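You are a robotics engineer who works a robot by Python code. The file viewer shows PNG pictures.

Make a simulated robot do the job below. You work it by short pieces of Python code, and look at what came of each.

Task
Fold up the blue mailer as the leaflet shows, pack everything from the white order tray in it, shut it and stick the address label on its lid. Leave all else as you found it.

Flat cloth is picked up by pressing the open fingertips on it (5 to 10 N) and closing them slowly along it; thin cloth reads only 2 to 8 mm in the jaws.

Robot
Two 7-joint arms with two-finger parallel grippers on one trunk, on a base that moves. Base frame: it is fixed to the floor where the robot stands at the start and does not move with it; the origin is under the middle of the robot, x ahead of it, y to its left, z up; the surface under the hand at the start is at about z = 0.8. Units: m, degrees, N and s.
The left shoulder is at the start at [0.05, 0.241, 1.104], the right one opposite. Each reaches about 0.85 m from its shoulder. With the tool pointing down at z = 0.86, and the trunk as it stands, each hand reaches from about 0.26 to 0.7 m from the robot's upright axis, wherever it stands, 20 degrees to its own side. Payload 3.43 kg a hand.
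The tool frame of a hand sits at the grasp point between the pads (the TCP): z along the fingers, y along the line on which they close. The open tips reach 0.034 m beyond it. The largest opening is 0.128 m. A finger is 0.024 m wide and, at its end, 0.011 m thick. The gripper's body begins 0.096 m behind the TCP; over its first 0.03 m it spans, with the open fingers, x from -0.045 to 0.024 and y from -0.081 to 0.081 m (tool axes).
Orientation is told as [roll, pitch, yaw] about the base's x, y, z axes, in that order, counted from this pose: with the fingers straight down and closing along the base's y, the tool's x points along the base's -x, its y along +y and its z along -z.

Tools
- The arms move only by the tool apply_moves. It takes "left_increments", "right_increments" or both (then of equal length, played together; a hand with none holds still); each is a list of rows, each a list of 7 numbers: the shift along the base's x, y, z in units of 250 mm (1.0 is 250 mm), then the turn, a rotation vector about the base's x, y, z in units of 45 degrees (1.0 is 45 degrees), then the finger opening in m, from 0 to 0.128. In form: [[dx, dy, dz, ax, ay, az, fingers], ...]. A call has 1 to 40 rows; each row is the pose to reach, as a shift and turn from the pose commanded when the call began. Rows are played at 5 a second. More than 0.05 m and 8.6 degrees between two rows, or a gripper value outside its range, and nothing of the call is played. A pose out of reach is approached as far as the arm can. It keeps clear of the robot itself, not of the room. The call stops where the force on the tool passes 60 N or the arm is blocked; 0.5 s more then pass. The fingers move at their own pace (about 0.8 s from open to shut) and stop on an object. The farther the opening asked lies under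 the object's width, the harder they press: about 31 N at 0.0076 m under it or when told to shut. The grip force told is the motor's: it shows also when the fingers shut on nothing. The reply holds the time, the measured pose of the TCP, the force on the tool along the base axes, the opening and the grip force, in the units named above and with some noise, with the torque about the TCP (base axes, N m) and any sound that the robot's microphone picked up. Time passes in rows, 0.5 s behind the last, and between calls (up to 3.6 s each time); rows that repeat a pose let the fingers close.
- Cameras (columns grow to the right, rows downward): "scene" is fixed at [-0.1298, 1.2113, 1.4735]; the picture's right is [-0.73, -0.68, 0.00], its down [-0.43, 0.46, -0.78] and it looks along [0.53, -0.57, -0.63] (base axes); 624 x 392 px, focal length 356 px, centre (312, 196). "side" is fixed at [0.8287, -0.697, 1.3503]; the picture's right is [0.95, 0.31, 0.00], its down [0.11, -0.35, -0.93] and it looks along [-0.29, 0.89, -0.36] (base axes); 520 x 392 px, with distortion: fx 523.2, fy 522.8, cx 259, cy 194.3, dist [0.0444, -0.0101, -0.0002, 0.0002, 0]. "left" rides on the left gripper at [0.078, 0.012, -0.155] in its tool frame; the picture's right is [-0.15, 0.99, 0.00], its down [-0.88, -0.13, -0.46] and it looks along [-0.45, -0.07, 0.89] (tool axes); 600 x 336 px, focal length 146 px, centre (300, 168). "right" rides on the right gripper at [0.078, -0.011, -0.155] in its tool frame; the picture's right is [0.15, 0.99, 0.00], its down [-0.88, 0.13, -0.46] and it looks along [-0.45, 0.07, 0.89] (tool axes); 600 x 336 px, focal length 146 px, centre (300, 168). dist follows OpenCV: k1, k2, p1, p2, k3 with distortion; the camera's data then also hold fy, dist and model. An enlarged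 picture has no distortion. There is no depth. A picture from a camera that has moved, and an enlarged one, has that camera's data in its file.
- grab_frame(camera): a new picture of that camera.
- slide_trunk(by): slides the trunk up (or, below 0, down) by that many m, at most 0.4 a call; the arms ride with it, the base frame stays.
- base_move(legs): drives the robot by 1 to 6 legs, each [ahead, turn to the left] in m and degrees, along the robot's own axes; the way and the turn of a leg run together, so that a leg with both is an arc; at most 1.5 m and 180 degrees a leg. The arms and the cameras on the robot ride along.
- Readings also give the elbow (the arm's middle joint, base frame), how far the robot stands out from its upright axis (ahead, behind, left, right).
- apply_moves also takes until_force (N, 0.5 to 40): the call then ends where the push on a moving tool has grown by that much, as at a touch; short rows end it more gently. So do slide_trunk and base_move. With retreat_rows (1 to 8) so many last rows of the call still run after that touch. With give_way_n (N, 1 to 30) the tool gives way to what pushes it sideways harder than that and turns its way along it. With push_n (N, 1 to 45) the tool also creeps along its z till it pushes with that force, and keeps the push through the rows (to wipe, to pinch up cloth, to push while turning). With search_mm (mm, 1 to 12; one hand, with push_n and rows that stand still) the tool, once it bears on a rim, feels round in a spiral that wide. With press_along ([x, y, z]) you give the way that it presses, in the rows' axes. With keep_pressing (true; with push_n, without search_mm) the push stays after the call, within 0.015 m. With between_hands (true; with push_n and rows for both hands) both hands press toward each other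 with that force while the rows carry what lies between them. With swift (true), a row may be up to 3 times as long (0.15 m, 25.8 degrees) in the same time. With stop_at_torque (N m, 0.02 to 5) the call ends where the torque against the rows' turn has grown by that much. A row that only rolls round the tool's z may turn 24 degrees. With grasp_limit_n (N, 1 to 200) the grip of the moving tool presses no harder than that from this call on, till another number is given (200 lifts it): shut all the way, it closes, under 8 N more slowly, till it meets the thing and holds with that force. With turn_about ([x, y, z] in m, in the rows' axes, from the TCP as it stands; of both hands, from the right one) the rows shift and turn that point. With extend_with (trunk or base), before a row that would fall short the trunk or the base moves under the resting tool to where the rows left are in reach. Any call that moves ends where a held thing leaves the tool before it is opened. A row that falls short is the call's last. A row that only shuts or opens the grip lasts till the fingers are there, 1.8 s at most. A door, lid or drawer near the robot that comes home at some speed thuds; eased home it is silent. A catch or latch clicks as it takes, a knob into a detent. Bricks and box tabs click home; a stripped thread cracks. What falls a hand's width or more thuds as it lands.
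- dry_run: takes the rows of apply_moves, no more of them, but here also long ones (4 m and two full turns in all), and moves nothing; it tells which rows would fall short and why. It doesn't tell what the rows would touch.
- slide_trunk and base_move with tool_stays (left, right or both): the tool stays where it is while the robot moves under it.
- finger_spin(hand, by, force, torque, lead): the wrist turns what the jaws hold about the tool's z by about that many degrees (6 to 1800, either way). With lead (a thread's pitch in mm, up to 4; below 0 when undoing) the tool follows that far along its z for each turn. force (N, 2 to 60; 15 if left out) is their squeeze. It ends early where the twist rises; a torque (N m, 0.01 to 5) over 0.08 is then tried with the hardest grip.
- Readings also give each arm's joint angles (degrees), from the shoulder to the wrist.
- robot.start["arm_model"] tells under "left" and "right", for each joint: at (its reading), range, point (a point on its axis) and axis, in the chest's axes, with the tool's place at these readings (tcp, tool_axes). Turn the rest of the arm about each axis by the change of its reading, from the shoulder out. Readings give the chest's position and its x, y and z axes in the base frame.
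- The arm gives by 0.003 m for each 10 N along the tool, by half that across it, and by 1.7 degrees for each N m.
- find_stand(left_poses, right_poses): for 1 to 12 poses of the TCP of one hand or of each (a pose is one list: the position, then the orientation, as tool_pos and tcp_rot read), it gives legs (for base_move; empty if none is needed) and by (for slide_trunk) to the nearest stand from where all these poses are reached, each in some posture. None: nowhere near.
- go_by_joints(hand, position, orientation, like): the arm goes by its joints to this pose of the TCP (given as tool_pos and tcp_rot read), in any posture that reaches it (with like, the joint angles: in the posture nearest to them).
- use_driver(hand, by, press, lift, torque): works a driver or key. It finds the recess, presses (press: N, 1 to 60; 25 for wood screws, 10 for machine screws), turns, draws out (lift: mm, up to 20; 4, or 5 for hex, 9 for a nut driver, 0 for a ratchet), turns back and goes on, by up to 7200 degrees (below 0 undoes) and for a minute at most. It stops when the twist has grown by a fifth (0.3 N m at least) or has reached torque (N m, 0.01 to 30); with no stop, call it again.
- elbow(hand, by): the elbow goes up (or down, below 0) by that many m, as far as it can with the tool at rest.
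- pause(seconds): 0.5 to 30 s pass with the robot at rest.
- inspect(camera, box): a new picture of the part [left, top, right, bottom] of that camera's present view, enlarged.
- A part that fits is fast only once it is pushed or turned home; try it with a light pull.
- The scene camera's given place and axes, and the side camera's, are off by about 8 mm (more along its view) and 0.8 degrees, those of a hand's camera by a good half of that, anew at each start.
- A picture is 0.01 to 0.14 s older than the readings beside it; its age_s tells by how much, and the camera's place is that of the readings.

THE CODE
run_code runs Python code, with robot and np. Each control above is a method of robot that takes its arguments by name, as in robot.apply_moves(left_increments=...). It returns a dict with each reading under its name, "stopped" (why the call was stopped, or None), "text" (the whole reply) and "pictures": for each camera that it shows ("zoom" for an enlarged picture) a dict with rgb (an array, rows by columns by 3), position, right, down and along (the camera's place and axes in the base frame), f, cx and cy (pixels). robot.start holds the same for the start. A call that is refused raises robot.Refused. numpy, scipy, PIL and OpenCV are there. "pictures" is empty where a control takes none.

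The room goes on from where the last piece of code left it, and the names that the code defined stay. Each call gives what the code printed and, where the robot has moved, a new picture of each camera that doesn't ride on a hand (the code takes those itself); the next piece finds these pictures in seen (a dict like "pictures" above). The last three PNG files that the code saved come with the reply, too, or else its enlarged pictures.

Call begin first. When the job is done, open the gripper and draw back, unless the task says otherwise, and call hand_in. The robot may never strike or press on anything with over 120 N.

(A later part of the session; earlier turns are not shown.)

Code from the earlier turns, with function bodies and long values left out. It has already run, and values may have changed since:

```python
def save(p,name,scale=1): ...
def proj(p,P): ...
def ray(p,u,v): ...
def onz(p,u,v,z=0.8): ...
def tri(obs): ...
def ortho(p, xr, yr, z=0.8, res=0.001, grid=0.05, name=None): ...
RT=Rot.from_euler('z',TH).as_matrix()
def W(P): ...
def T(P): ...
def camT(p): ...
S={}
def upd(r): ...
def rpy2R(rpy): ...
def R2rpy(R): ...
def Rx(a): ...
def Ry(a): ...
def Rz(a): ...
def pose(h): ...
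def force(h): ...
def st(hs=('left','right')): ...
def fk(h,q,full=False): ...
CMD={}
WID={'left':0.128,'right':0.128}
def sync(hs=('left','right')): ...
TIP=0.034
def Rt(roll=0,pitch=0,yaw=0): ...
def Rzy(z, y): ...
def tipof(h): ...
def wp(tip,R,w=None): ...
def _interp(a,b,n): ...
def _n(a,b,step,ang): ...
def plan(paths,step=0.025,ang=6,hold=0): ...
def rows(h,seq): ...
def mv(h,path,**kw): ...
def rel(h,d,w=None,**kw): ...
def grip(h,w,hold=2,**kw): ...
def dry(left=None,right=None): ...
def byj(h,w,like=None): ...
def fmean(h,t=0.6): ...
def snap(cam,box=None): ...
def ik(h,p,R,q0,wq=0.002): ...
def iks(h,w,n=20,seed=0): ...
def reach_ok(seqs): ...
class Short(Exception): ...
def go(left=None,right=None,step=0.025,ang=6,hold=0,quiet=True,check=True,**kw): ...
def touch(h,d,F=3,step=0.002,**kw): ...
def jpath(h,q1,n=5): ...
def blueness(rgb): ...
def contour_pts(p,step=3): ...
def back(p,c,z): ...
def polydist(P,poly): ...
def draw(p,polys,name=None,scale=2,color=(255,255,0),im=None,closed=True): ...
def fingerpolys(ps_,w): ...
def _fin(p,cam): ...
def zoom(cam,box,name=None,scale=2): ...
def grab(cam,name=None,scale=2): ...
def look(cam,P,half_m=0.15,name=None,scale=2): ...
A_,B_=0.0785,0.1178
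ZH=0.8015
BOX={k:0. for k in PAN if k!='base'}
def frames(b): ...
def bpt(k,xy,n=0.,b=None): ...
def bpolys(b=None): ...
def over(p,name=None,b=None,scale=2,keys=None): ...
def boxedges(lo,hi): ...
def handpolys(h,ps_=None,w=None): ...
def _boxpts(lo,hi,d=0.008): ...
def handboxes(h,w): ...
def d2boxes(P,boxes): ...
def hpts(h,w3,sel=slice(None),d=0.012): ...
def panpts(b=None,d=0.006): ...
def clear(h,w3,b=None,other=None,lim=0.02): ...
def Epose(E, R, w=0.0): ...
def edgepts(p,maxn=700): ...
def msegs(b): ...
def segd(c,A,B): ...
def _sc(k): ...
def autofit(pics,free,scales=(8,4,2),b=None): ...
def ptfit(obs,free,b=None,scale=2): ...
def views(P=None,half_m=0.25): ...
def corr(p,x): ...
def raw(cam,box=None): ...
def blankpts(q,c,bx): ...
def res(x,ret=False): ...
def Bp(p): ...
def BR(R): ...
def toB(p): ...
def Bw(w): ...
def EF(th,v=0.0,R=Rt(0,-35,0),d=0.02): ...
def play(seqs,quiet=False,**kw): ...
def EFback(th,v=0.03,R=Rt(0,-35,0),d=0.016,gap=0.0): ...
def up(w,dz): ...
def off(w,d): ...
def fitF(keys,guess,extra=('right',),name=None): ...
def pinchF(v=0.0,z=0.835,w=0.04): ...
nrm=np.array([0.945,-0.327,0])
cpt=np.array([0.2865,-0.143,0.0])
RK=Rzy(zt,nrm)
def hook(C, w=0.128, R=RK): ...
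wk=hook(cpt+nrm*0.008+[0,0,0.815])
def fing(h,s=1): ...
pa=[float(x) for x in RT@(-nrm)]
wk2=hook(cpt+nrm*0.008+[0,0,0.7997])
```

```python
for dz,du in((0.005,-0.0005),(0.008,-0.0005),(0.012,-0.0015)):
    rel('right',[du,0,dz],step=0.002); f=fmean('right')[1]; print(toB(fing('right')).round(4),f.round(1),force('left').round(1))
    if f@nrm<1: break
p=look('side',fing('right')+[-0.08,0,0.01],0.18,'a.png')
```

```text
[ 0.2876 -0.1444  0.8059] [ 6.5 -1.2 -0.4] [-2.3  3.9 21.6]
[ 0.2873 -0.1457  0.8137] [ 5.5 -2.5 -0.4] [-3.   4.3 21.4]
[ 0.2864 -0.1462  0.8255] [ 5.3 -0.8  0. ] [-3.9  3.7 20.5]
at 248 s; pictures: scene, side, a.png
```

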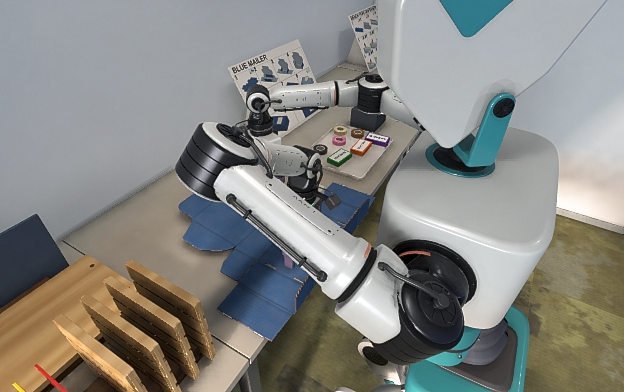

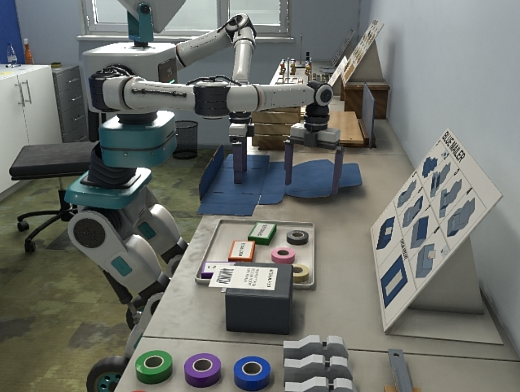

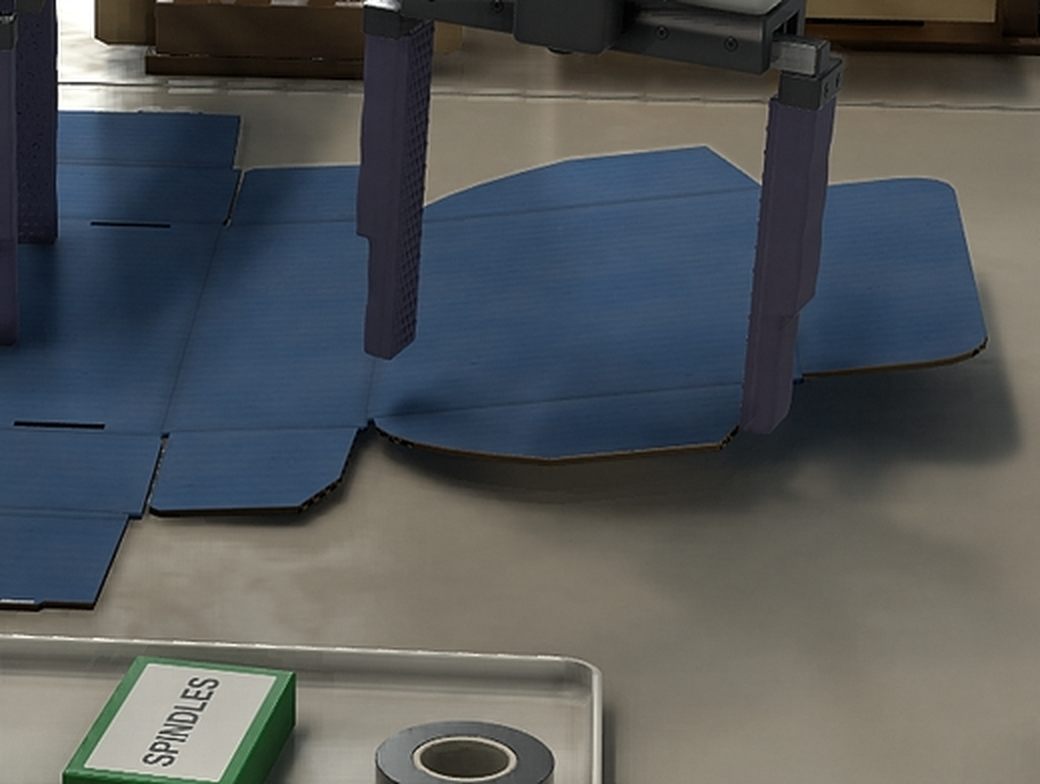

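```python
def cfing(h,s=1):
    p,R=CMD[h]; return p+TIP*R[:,2]+s*R[:,1]*WID[h]/2
c=toB(cfing('right')); rr=np.hypot(c[0]-A_,c[2]-ZH); th=np.degrees(np.arctan2(c[2]-ZH,c[0]-A_)); vv=c[1]; print(rr,th,vv)
def arcK(th,r): t=np.radians(th); return hook([A_+r*np.cos(t),vv,ZH+r*np.sin(t)])
for t2 in (12,18,25,32,40):
    go(right=[arcK(t,rr) for t in np.linspace(th,t2,4)[1:]],step=0.004); th=t2
    f=fmean('right')[1]; e=np.array([np.cos(np.radians(th)),0,np.sin(np.radians(th))]); n=np.array([-e[2],0,e[0]])
    print(th,round(rr,4),toB(fing('right')).round(4),'radial %.1f normal %.1f'%(f@e,f@n),f.round(1),force('left').round(1))
    if np.linalg.norm(f)<0.8: break
    rr+=np.clip((f@e-3)*0.0006,-0.002,0.001)
V=fitF(['B','lid'],{'B':th-12,'lid':18},name='a.png')
```

```text
0.2067919851699131 6.441576927665401 -0.1430526345680468
12 0.2068 [ 0.2814 -0.1466  0.8465] radial 4.8 normal -0.6 [ 4.8 -0.9  0.4] [-2.4  3.4 20.6]
18 0.2078 [ 0.275  -0.144   0.8666] radial 0.2 normal 0.2 [0.1 0.6 0.2] [-2.9  2.9 20.5]
{'u': -0.0617, 'v': -0.0456, 'yaw': -0.4, 'B': 2.0, 'lid': -2.3} med mm 2.0
at 252 s; pictures: scene, side, a.png
```

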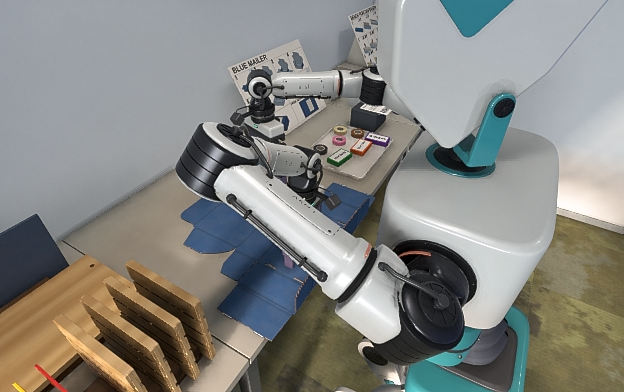

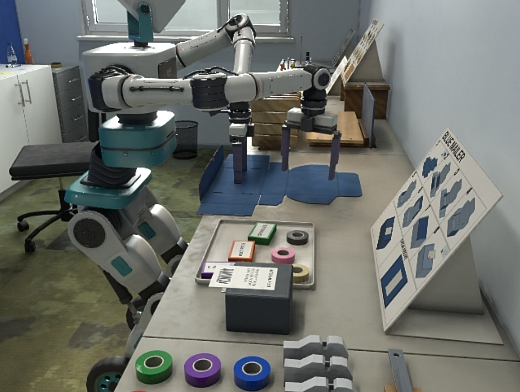

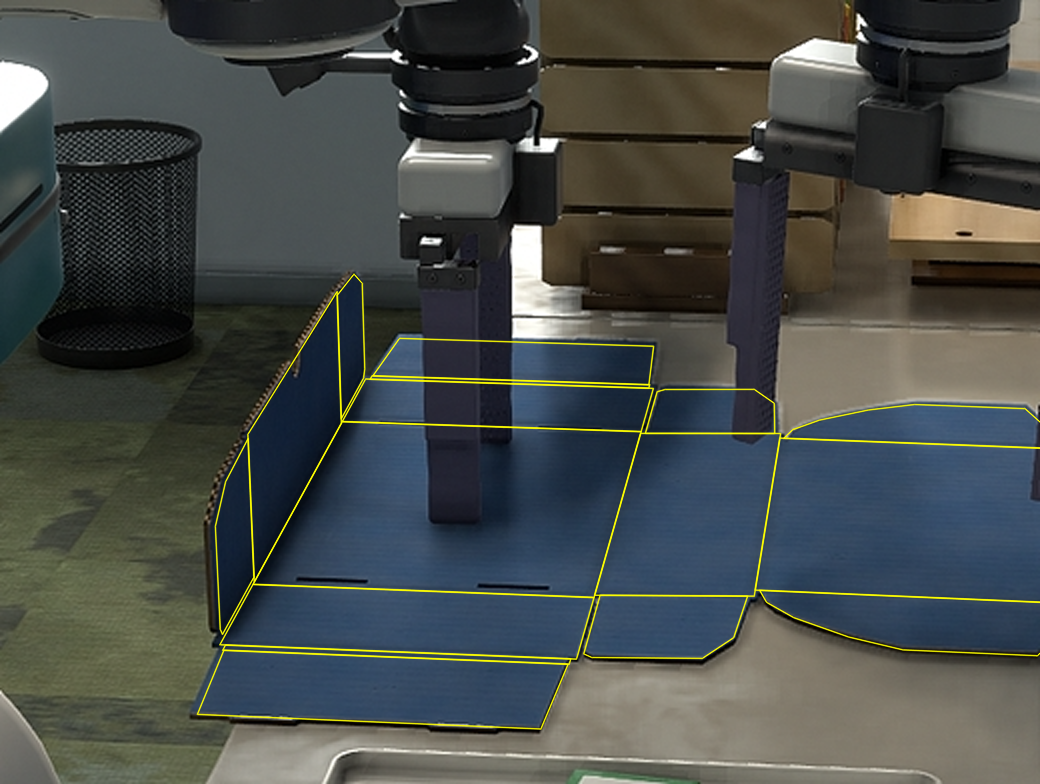

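```python
BOX.update(B=0,lid=0)
def catch(C0,n,mk,F=4.5,h='right',zt=0.7985):
    go(**{h:[mk(C0+n*0.007+[0,0,0.83]),mk(C0+n*0.007+[0,0,0.806])]},step=0.015)
    go(**{h:mk(C0+n*0.007+[0,0,zt])},step=0.002)
    f=fmean(h)[1]; print(toB(fing(h)).round(4),f.round(1))
    for i in range(9):
        rel(h,-BR(np.eye(3))@n*0.0017+[0,0,-0.0003],step=0.001); f=fmean(h)[1]; print(toB(fing(h)).round(4),f.round(1))
        if f@n>F: break
go(right=hook(cpt+nrm*0.007+[0,0,0.86]))
catch(cpt,nrm,hook,F=5.5,zt=0.798)
c=toB(cfing('right')); m=toB(fing('right')); print(c,m)
p=look('side',fing('right')+[-0.01,0,0.01],0.06,'a.png')
```

```text
[ 0.292  -0.1446  0.801 ] [-1.7 -1.1  1.4]
[ 0.2912 -0.1452  0.8005] [ 1.3 -1.   2.5]
[ 0.2884 -0.1435  0.8006] [ 3.4 -0.5  1.9]
[ 0.2895 -0.1432  0.8009] [ 2.6 -1.7  3.9]
[ 0.2897 -0.1437  0.8012] [ 6.2 -1.6  2.7]
[ 0.286689  -0.1430654  0.7968   ] [ 0.28965446 -0.14367476  0.80117586]
at 260 s; pictures: scene, side, a.png
```

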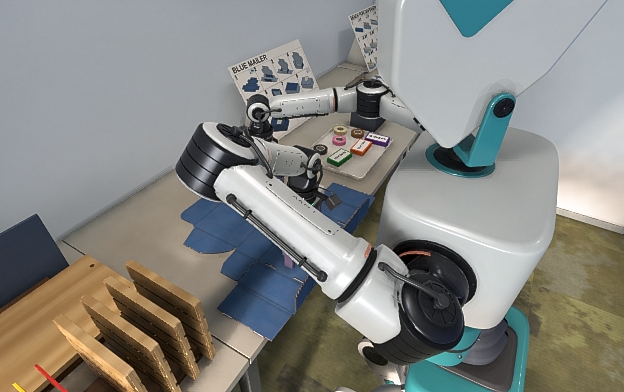

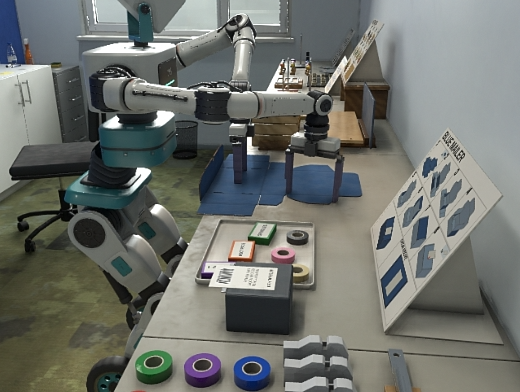

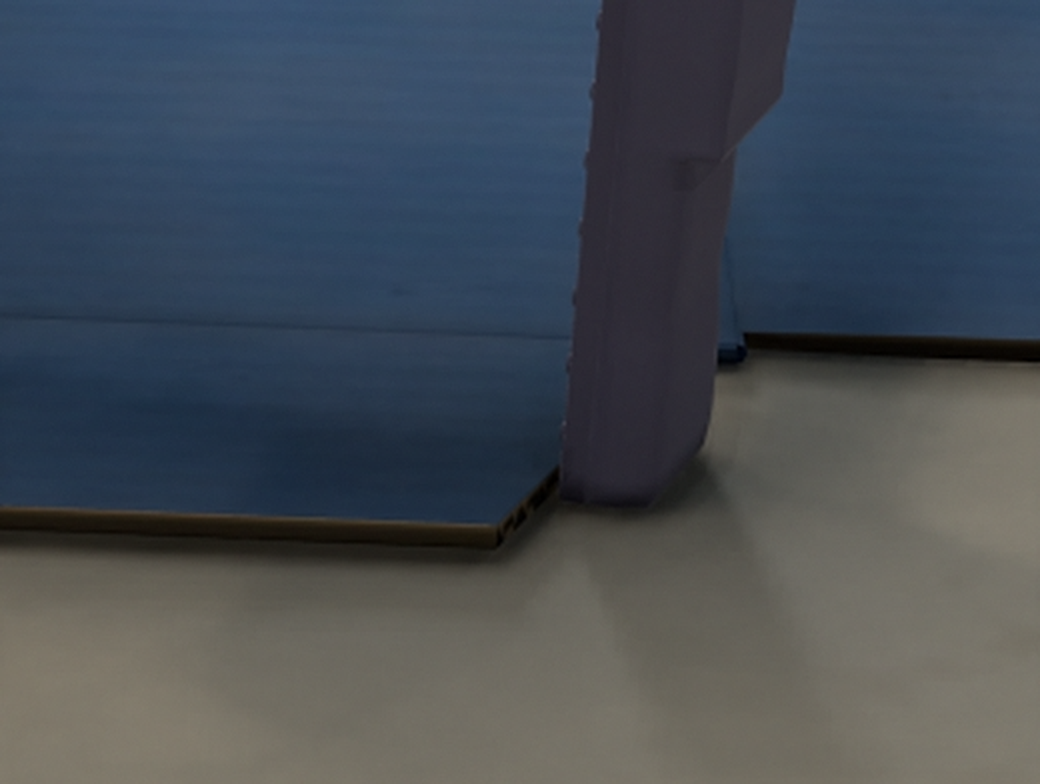

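```python
vv=c[1]; L2=0.1357
def chain(b,g,dz=-0.002,L=None):
    L=L or L2; b_,a_=np.radians(b),np.radians(b+g)
    return hook([A_+0.0725*np.cos(b_)+L*np.cos(a_),vv,ZH+dz+0.0725*np.sin(b_)+L*np.sin(a_)])
go(right=[chain(b,3.0*b) for b in np.arange(0,7.1,0.5)],step=0.008); print(toB(fing('right')).round(4),force('right').round(1),force('left').round(1))
if np.linalg.norm(force('right'))>1.5:
    go(right=[chain(b,3.0*b) for b in np.arange(7.5,14.1,0.5)],step=0.008); print(toB(fing('right')).round(4),force('right').round(1),force('left').round(1))
V=fitF(['B','lid'],{'B':14,'lid':42},name='a.png')
```

```text
[ 0.2727 -0.1454  0.8744] [ 9.2 -2.3  2.7] [-3.5  2.6 20. ]
[ 0.2252 -0.1437  0.9317] [ 2.5 -1.5  1. ] [-3.5  2.6 21.1]
{'u': -0.0627, 'v': -0.0457, 'yaw': -0.6, 'B': 13.8, 'lid': 41.7} med mm 2.5
at 267 s; pictures: scene, side, a.png
```

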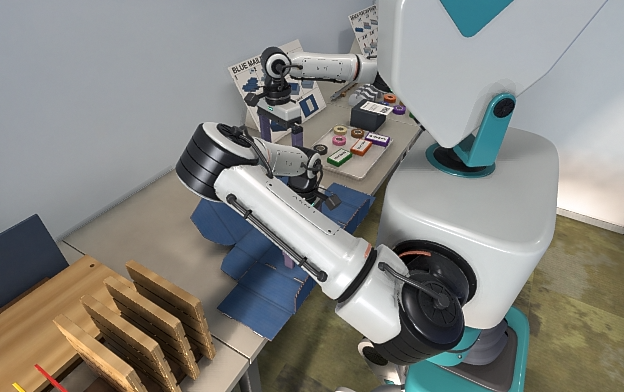

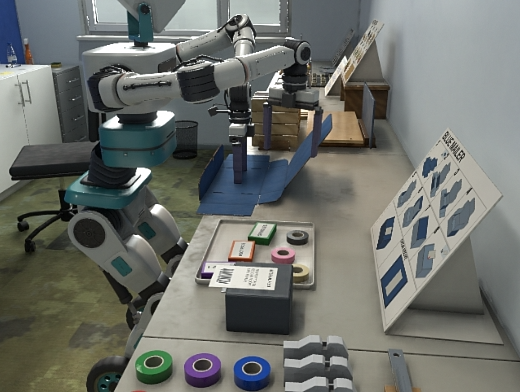

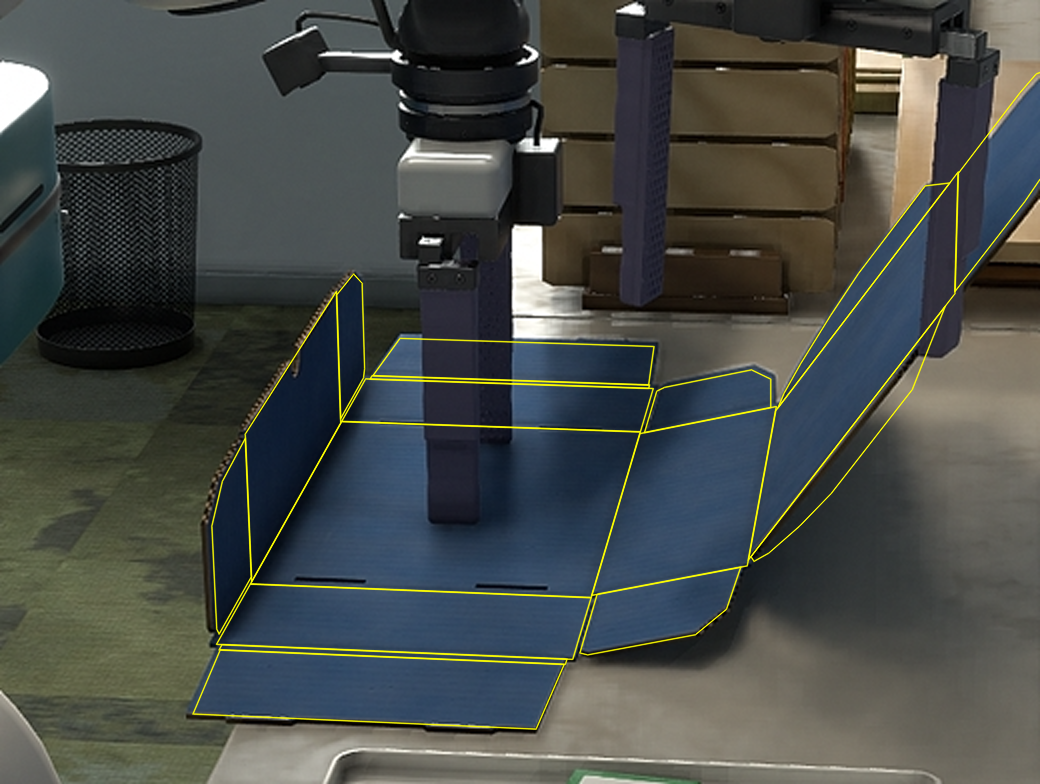

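```python
path=[chain(b,42-4*s,dz=-0.002-0.03*min(1,s*1.3)) for s,b in zip(np.linspace(0,1,13)[1:],np.linspace(14,54,13)[1:])]
bb=dict(BOX,B=54,lid=38); print(clear('right',path[-1],bb),clear('left',(*CMD['left'],None),bb))
go(right=path[:6],step=0.008); print(toB(fing('right')).round(4),force('right').round(1),force('left').round(1))
V=fitF(['B','lid','DR'],{'B':34,'lid':40,'DR':8},name='a.png')
```

```text
{'hand': 44, 'DR.f': 0} {'table': 0, 'base.f': 0}
[ 0.1753 -0.1464  0.9522] [ 2.1  0.7 -0.5] [-3.   3.4 19.6]
{'u': -0.0628, 'v': -0.0463, 'yaw': -0.7, 'B': 18.0, 'lid': 59.8, 'DR': 10.6} med mm 2.6
at 269 s; pictures: scene, side, a.png
```

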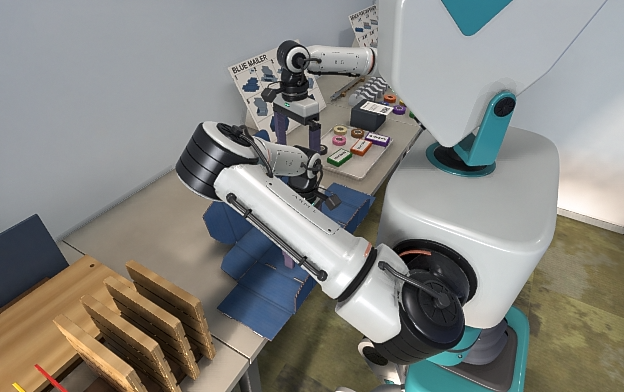

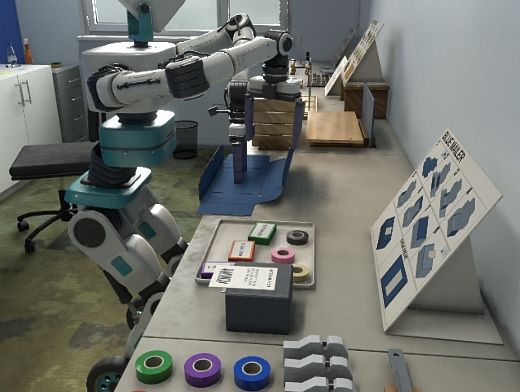

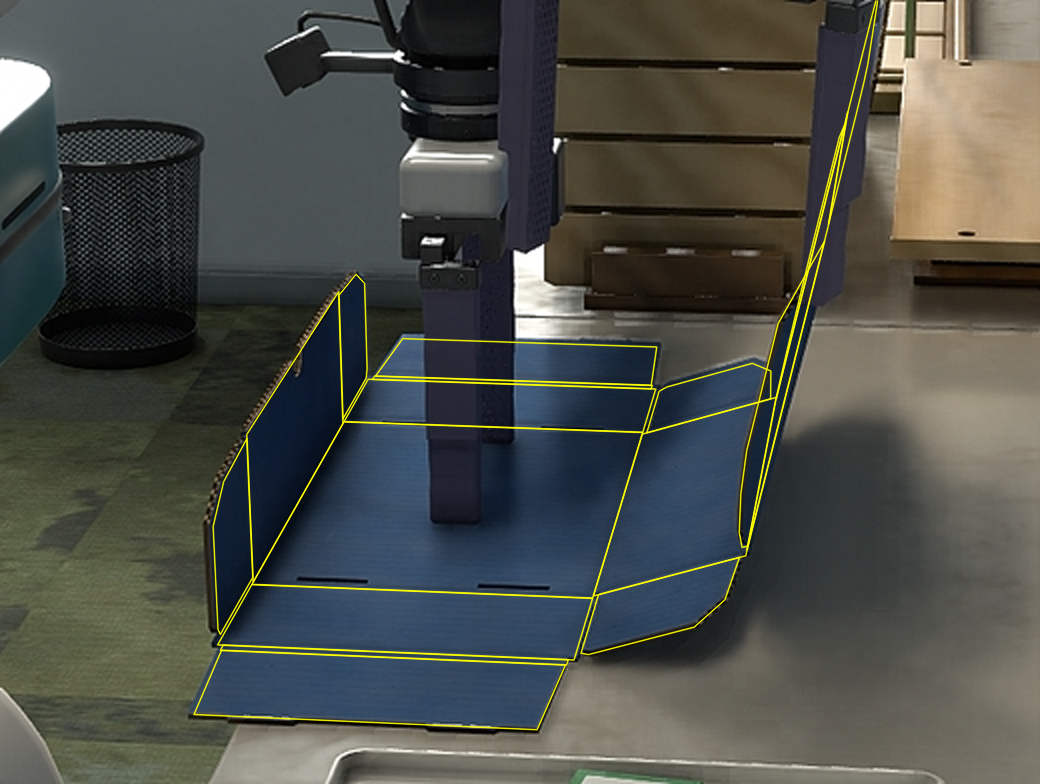

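```python
C=toB(cfing('right')); print(C)
def RKf(yaw,tilt):  # closing axis heading (deg from +u), tilt>0: hand leans away from robot
    n=np.array([np.cos(np.radians(yaw)),np.sin(np.radians(yaw)),0]); a=np.radians(tilt)
    return Rzy(-n*np.sin(a)+np.array([0,0,-np.cos(a)]),n)
for i,w in enumerate(np.linspace(0.128,0.044,8)[1:]):
    go(right=hook(C,w,RKf(-19+9*(i+1)/7,3)),step=0.003)
print(toB(fing('right')).round(4),force('right').round(1))
def rotB(P,d):
    P=np.array(P,float); c=np.array([A_,P[1],ZH]); return c+Ry(-d)@(P-c)
path=[hook(rotB(C,d),0.044,RKf(-10,3-max(0,d-8)*0.7)) for d in np.arange(3,25,3)]
bb=dict(BOX,B=42); print(clear('right',path[-1],bb),clear('left',(*CMD['left'],None),bb))
go(right=path,step=0.008); print(toB(fing('right')).round(4),force('right').round(1),force('left').round(1))
V=fitF(['B','lid','DR'],{'B':40,'lid':60},name='a.png'); look('side',fing('right'),0.1,'b.png');
```

```text
[ 0.176251   -0.14214245  0.9509847 ]
[ 0.1752 -0.1429  0.9514] [ 2.2 -0.5  1.2]
{'hand': 48, 'DR.f': 8} {'table': 0, 'base.f': 0}
[ 0.1056 -0.142   0.9786] [-0.  -0.1  0.1] [-2.9  1.6 20. ]
{'u': -0.0614, 'v': -0.0459, 'yaw': -0.6, 'B': 0.8, 'lid': 85.9, 'DR': 68.0} med mm 3.3
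at 279 s; pictures: scene, side, a.png, b.png
```

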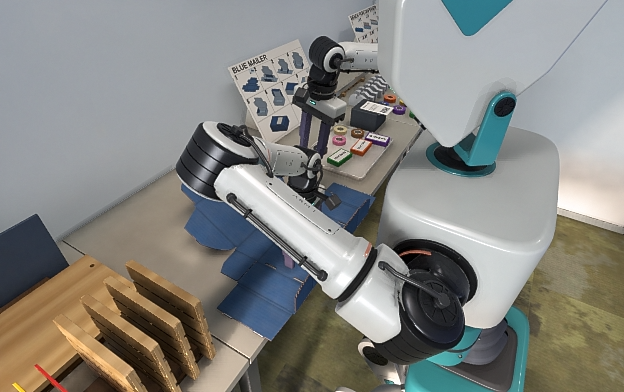

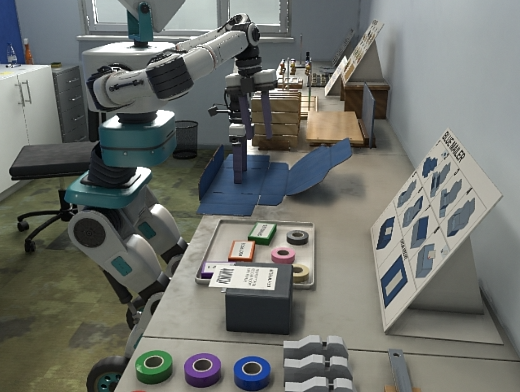

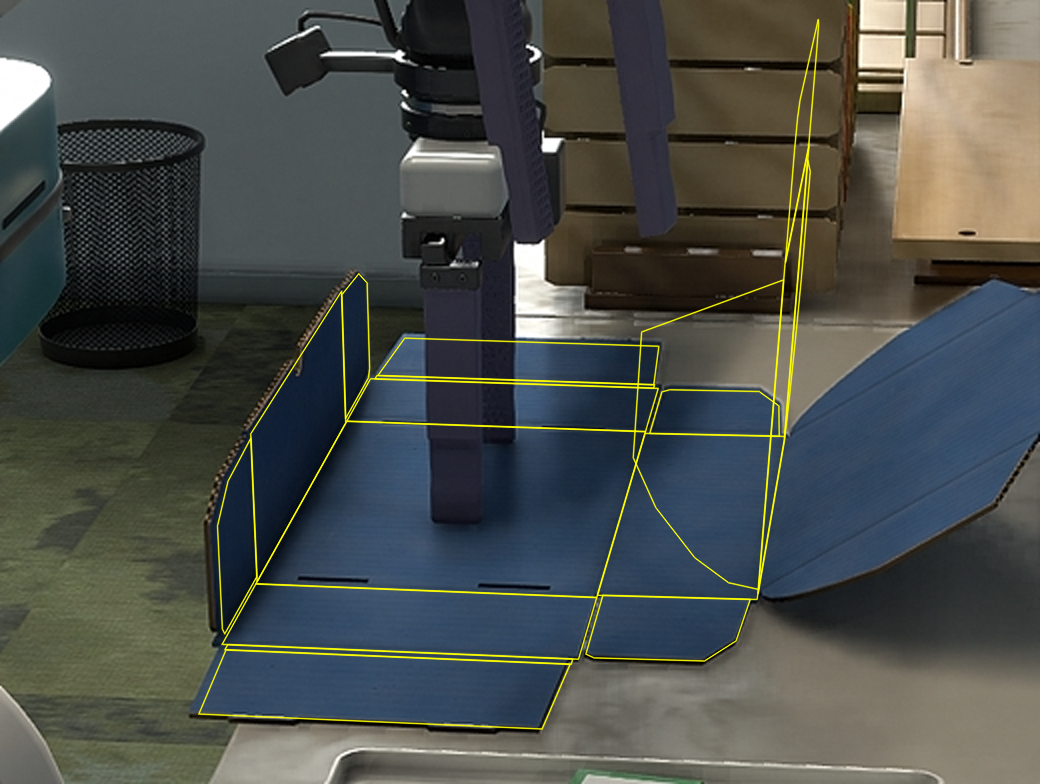

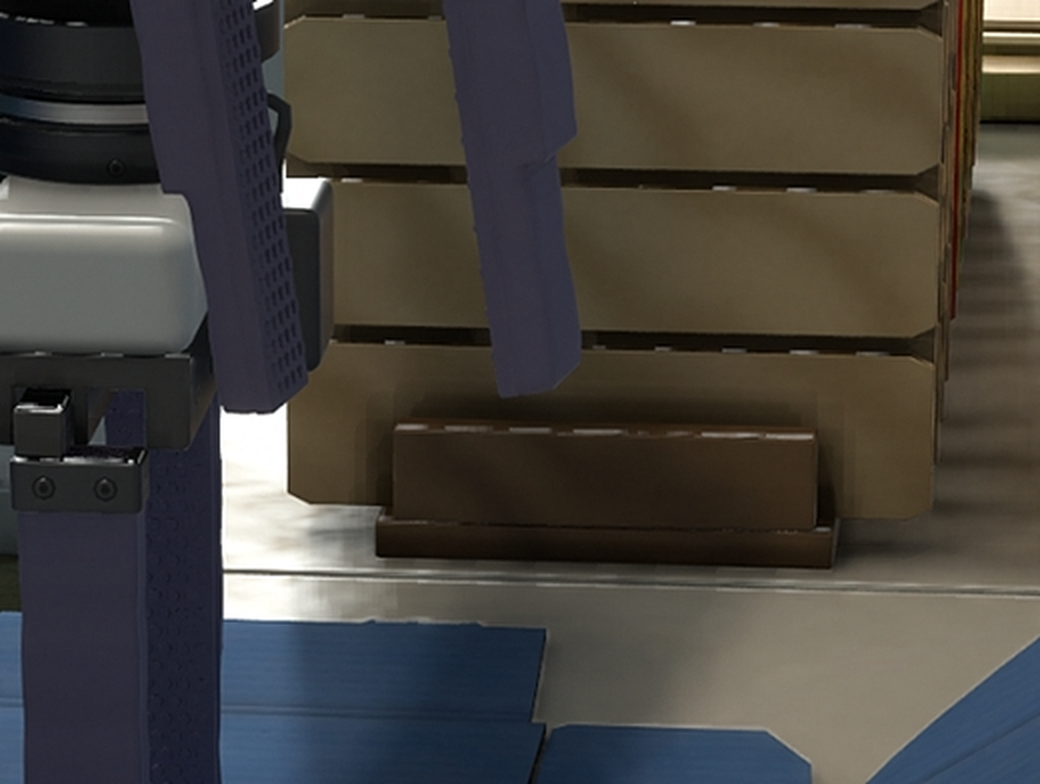

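```python
BOX.update(B=0,lid=30,DR=3)
go(right=hook([0.25,-0.16,0.99],0.128,RK))
V=fitF(['B','lid','DR','tuck'],{},name='a.png')
Cc=toB(bpt('DR',(0.2865,-0.143),-0.0015)); print(Cc)
w=hook(Cc+nrm*0.008+[0,0,-0.04]); print(clear('right',w),clear('right',up(w,0.05)))
over(V[2],'b.png');
```

```text
{'u': -0.0626, 'v': -0.0457, 'yaw': -0.6, 'B': 0.4, 'lid': 33.4, 'DR': 0.7, 'tuck': 7.5} med mm 2.2
[ 0.26417165 -0.14301589  0.87658774]
{'DR.f': 10} {'DR.f': 11}
at 281 s; pictures: scene, side, a.png, b.png
```

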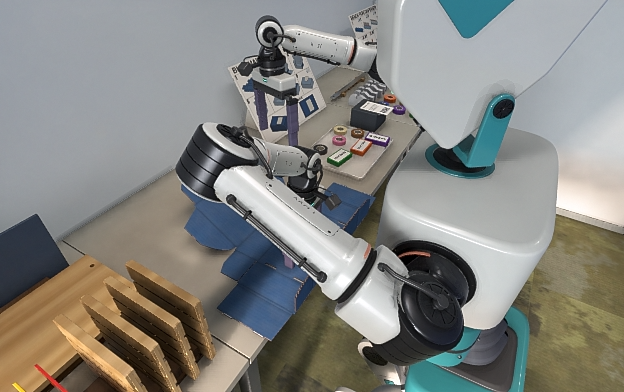

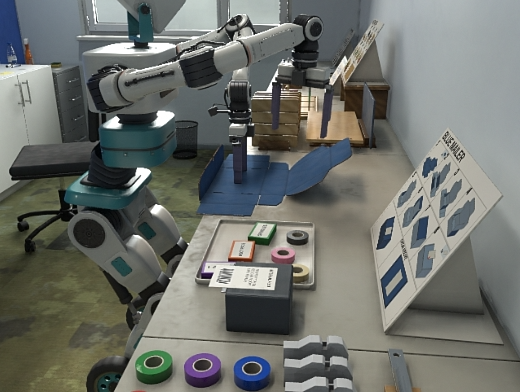

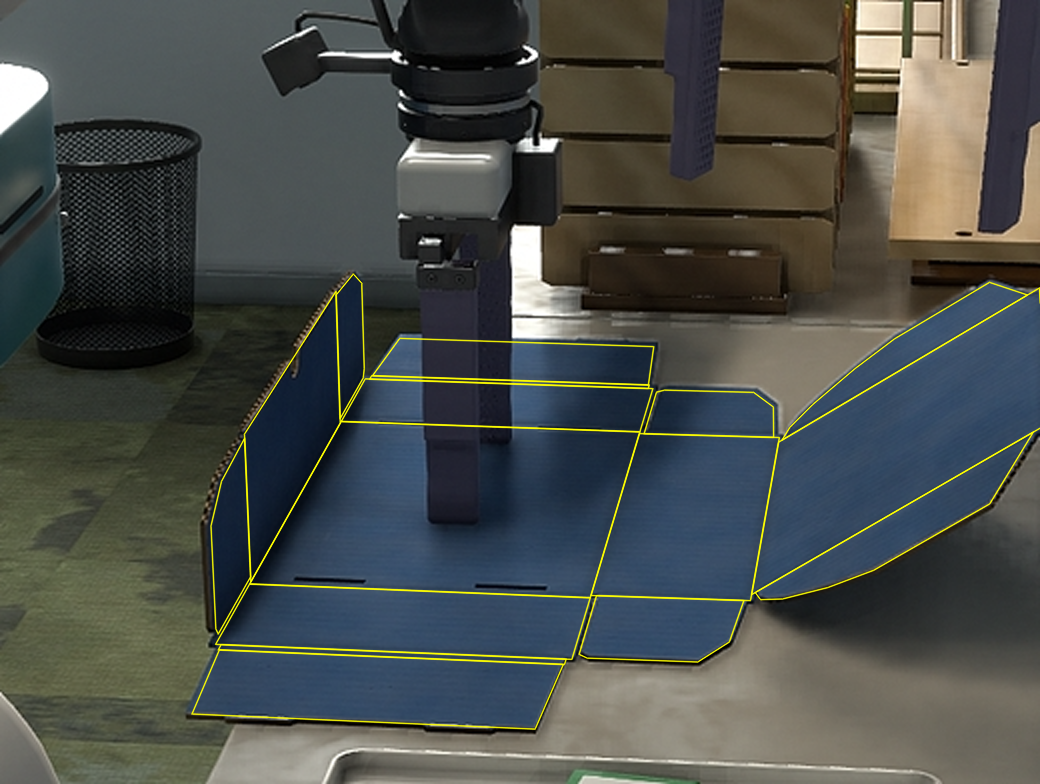

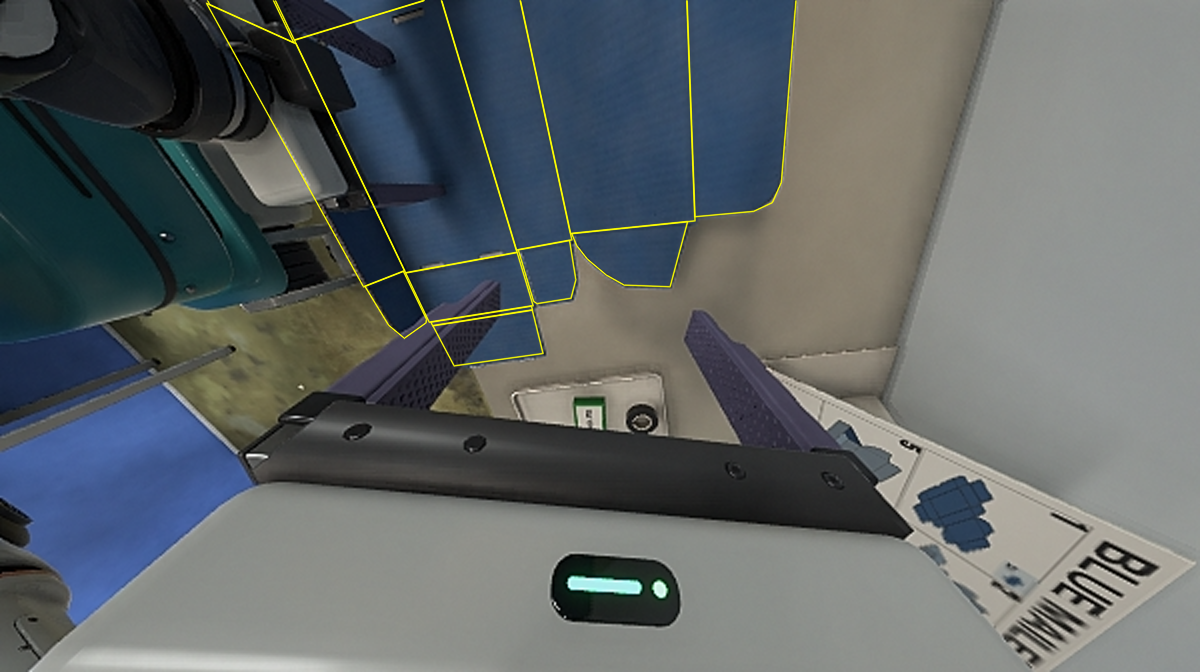

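```python
vv=-0.143; L2=0.1365
def chain2(b,g,dep,w=0.128,yaw=-10,tilt=3,du=0):
    b_,a_=np.radians(b),np.radians(b+g); R=RKf(yaw,tilt)
    C=np.array([A_+0.0725*np.cos(b_)+L2*np.cos(a_)+0.0015*np.sin(a_)+du,vv,ZH+0.0725*np.sin(b_)+L2*np.sin(a_)-0.0015*np.cos(a_)])
    return hook(C+dep*R[:,2],w,R)
w=chain2(0,33.8,0.045,du=0.009); print(clear('right',w))
go(right=[up(w,0.09),w],step=0.015)
path=[chain2(0,33.8,0.045)]+[chain2(b,g,0.045) for b,g in zip(np.linspace(0,12,7)[1:],np.linspace(34,52,7)[1:])]
go(right=path,step=0.006); print(force('right').round(1))
path=[chain2(b,52,0.045,tilt=3-3*(b-12)/26) for b in np.linspace(12,38,10)[1:]]
print(clear('right',path[-1],dict(BOX,B=38,lid=52)))
go(right=path,step=0.008); print(force('right').round(1))
V=fitF(['B','lid','DR'],{'B':35,'lid':54,'DR':8},name='a.png'); look('side',fing('right'),0.15,'b.png');
```

```text
{'DR.f': 9}
[ 1.  -0.9 -0.4]
{'hand': 24, 'tuck.BODY': 18, 'DR.f': 0}
[ 1.4 -0.5 -0.3]
{'u': -0.0623, 'v': -0.0456, 'yaw': -0.8, 'B': 23.8, 'lid': 71.1, 'DR': 8.2} med mm 2.4
at 292 s; pictures: scene, side, a.png, b.png
```

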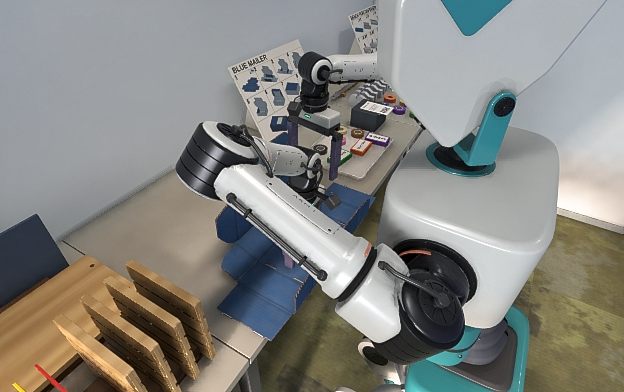

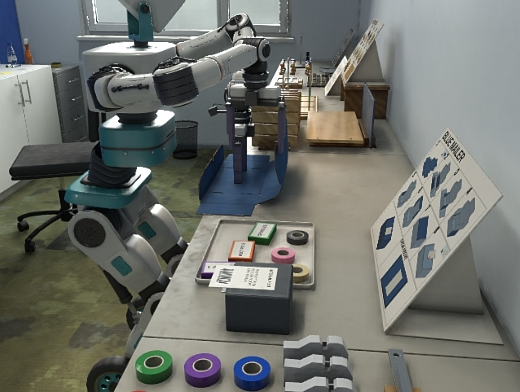

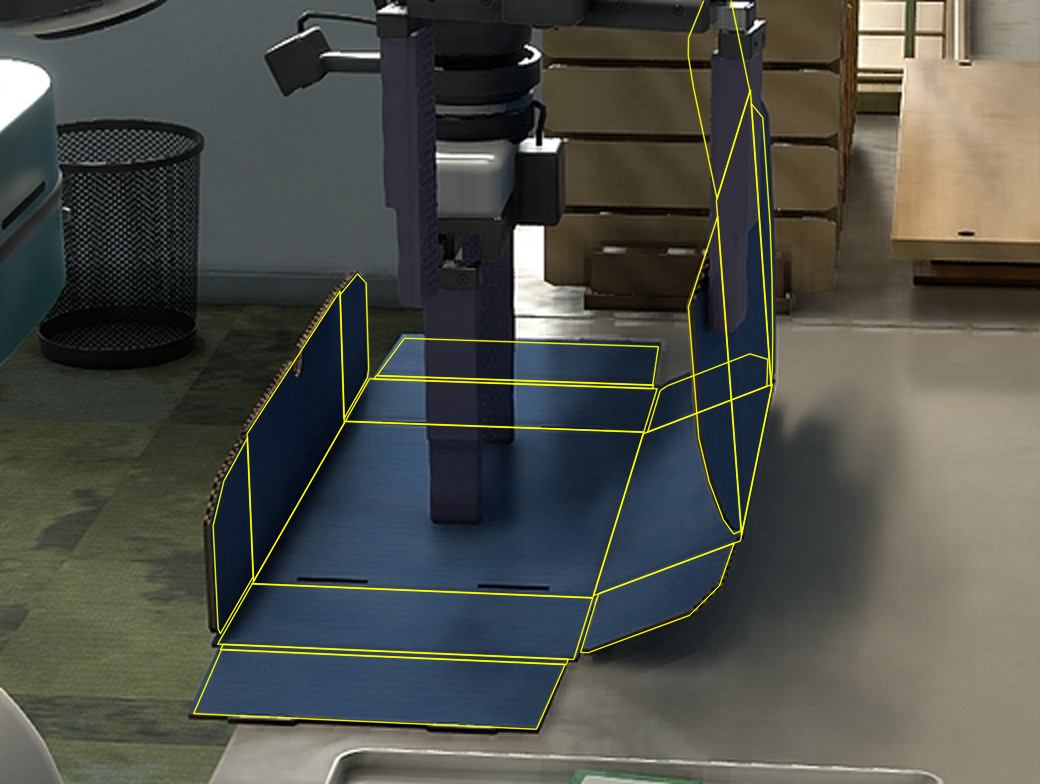

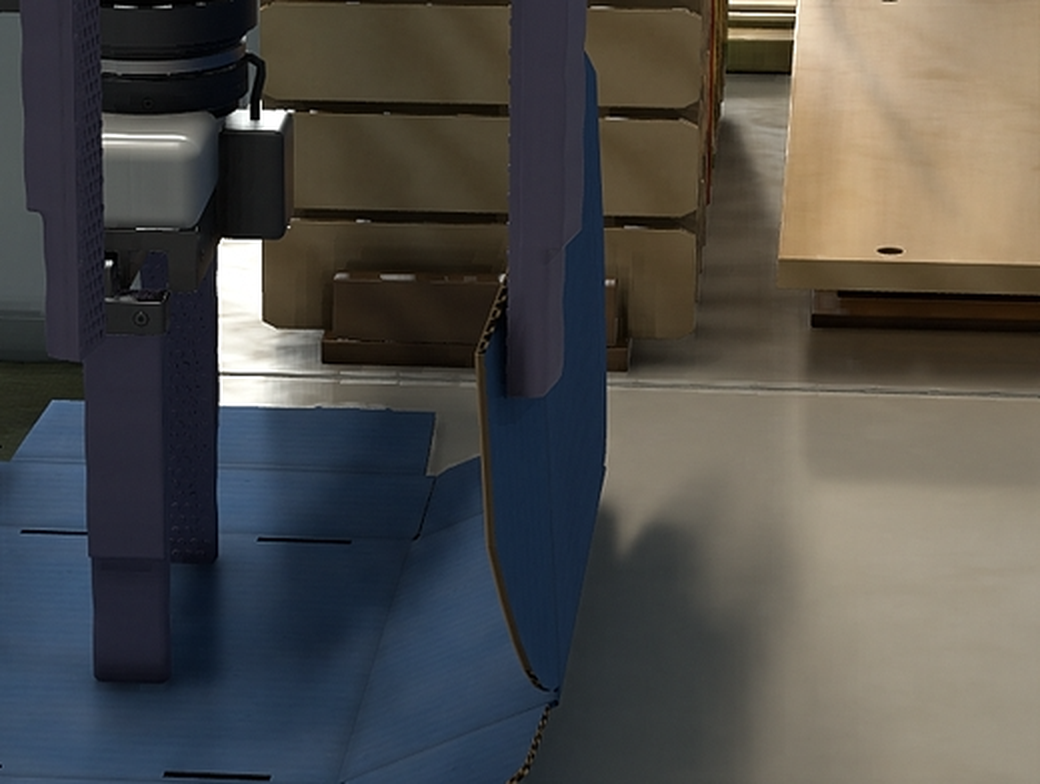

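```python
C=toB(cfing('right')); print(C, toB(bpt('DR',(0.265,-0.143),-0.0015)))
rel('left',[0,0,-0.003]); 
for i,w in enumerate(list(np.linspace(0.128,0.016,9)[1:])):
    go(right=hook(C+[0,0,-0.001*(i+1)],w,RKf(-9,-4*(i+1)/8)),step=0.004)
C=toB(cfing('right'))
go(right=hook(C+[0.0015,0,0],0.006,RKf(-9,-4)),step=0.002); grip('right',0.0,hold=3); st()
V=fitF(['B','lid','DR'],{},name='a.png'); look('side',fing('right'),0.15,'b.png');
```

```text
[ 0.13725153 -0.14268633  0.93763546] [ 0.13140769 -0.14285235  0.94405719]
left tcp [-0.059  -0.0155  0.8356] tip [-0.059  -0.0155  0.8016] rpy [0. 0. 0.] F [-4.6  3.  26.3] M [ 0.19  0.16 -0.12] w 0.11 g 0.5 q [114, 2, -121, 103, -69, 58, -92]
right tcp [ 0.069  -0.1902  0.9659] tip [ 0.0716 -0.1908  0.932 ] rpy [  4.5  -0.3 -99.8] F [ 2.4 -0.1 -0.1] M [-0.04 -0.26 -0.01] w 0.002 g 31.0 q [102, 41, -89, 97, -84, 96, -24]
{'u': -0.0618, 'v': -0.0464, 'yaw': -0.7, 'B': 18.1, 'lid': 77.0, 'DR': 8.5} med mm 2.2
at 302 s; pictures: scene, side, a.png, b.png
```

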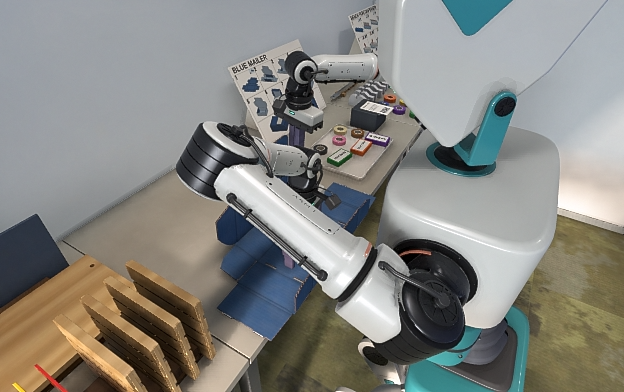

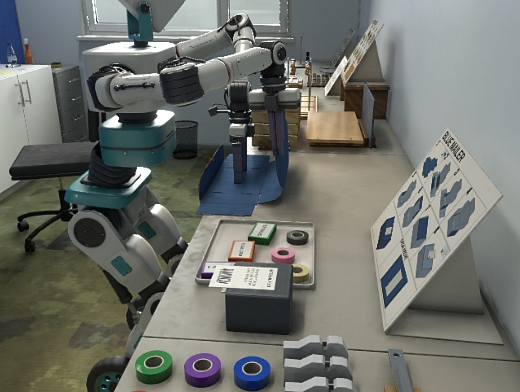

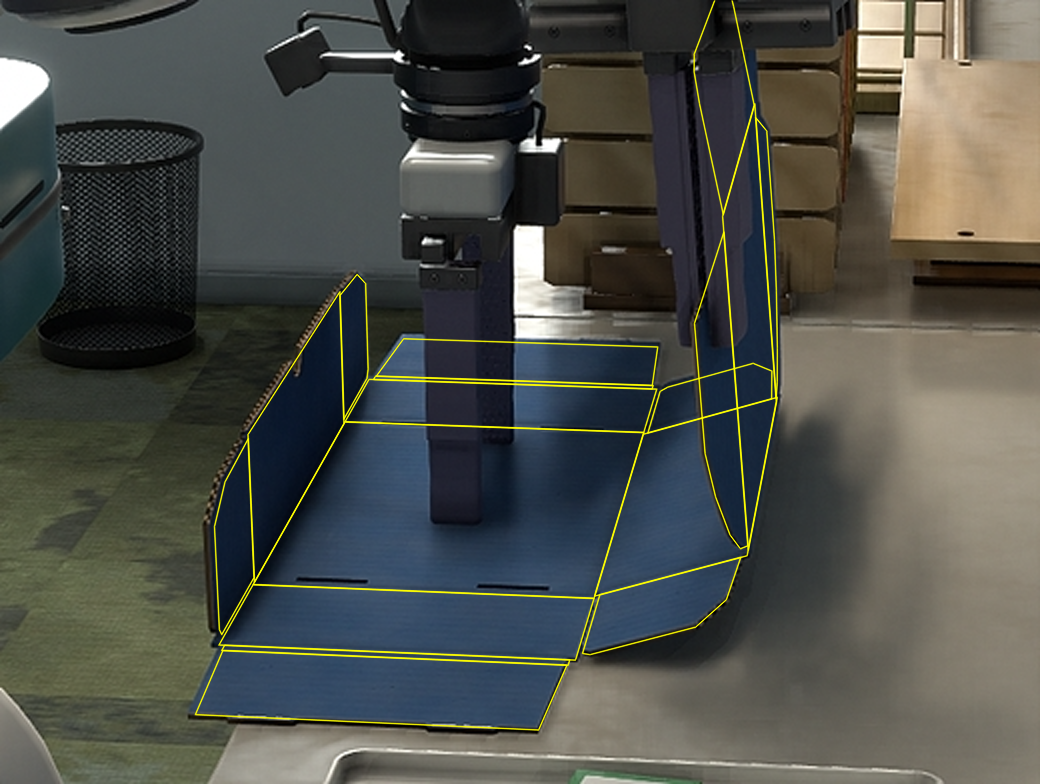

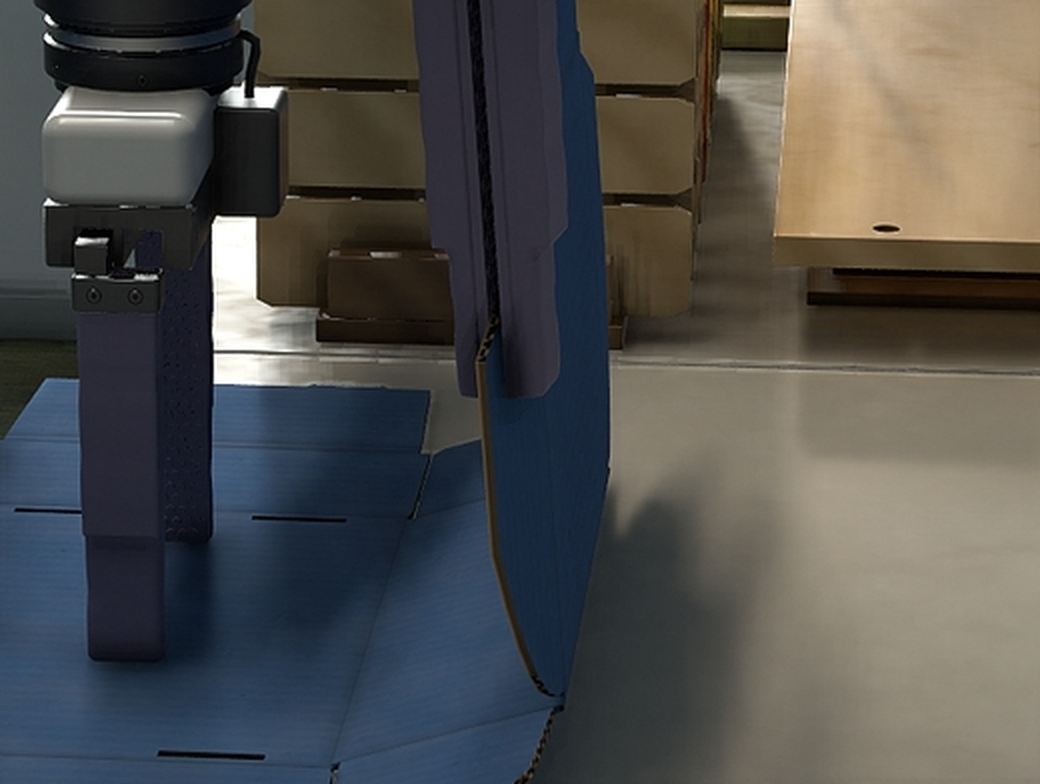

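```python
def attach(h,k):
    R,t=frames(BOX)[k]; p,Rr=CMD[h]; return (k,R.T@(p-t),R.T@Rr)
def apose(att,w=None,**ch):
    k,p,Rr=att; R,t=frames(dict(BOX,**ch))[k]; return (R@p+t,R@Rr,w)
att=attach('right','DR')
print(clear('right',apose(att,B=80,lid=12),dict(BOX,B=80,lid=12)),clear('left',(*CMD['left'],None),dict(BOX,B=80,lid=12)))
b0=BOX['B']
for b1 in (35,50,62,72,80):
    go(right=[apose(att,B=b,lid=95-3*(b-18)/62-b) for b in np.linspace(b0,b1,5)[1:]],step=0.005); b0=b1
    print(b1,force('right').round(1),(np.array(S['right_wrist_torque'])@RT).round(2),S['right_width'],force('left').round(1))
    if np.linalg.norm(force('right'))>10: break
V=fitF(['B','lid','DR'],{'B':b0,'lid':92-b0},name='a.png');
```

```text
{'DR.f': 0} {'table': 0, 'base.f': 0}
35 [ 3.4  0.4 -2.8] [-0.09 -0.31 -0.03] 0.002 [-4.5  3.  26.9]
50 [ 4.4  1.2 -2.8] [-0.14 -0.53 -0.04] 0.002 [-4.8  2.8 28.2]
62 [ 4.3  0.5 -3.3] [-0.03 -0.65 -0.02] 0.0021 [-4.2  2.3 28.5]
72 [ 4.3  1.  -3.7] [-0.07 -0.73 -0.12] 0.0021 [-5.2  2.9 28. ]
80 [ 5.   0.4 -1.8] [-0.08 -0.78 -0.08] 0.002 [-4.4  3.4 27.5]
{'u': -0.0626, 'v': -0.0457, 'yaw': -0.8, 'B': 77.3, 'lid': 30.9, 'DR': 7.8} med mm 3.4
at 309 s; pictures: scene, side, a.png
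```

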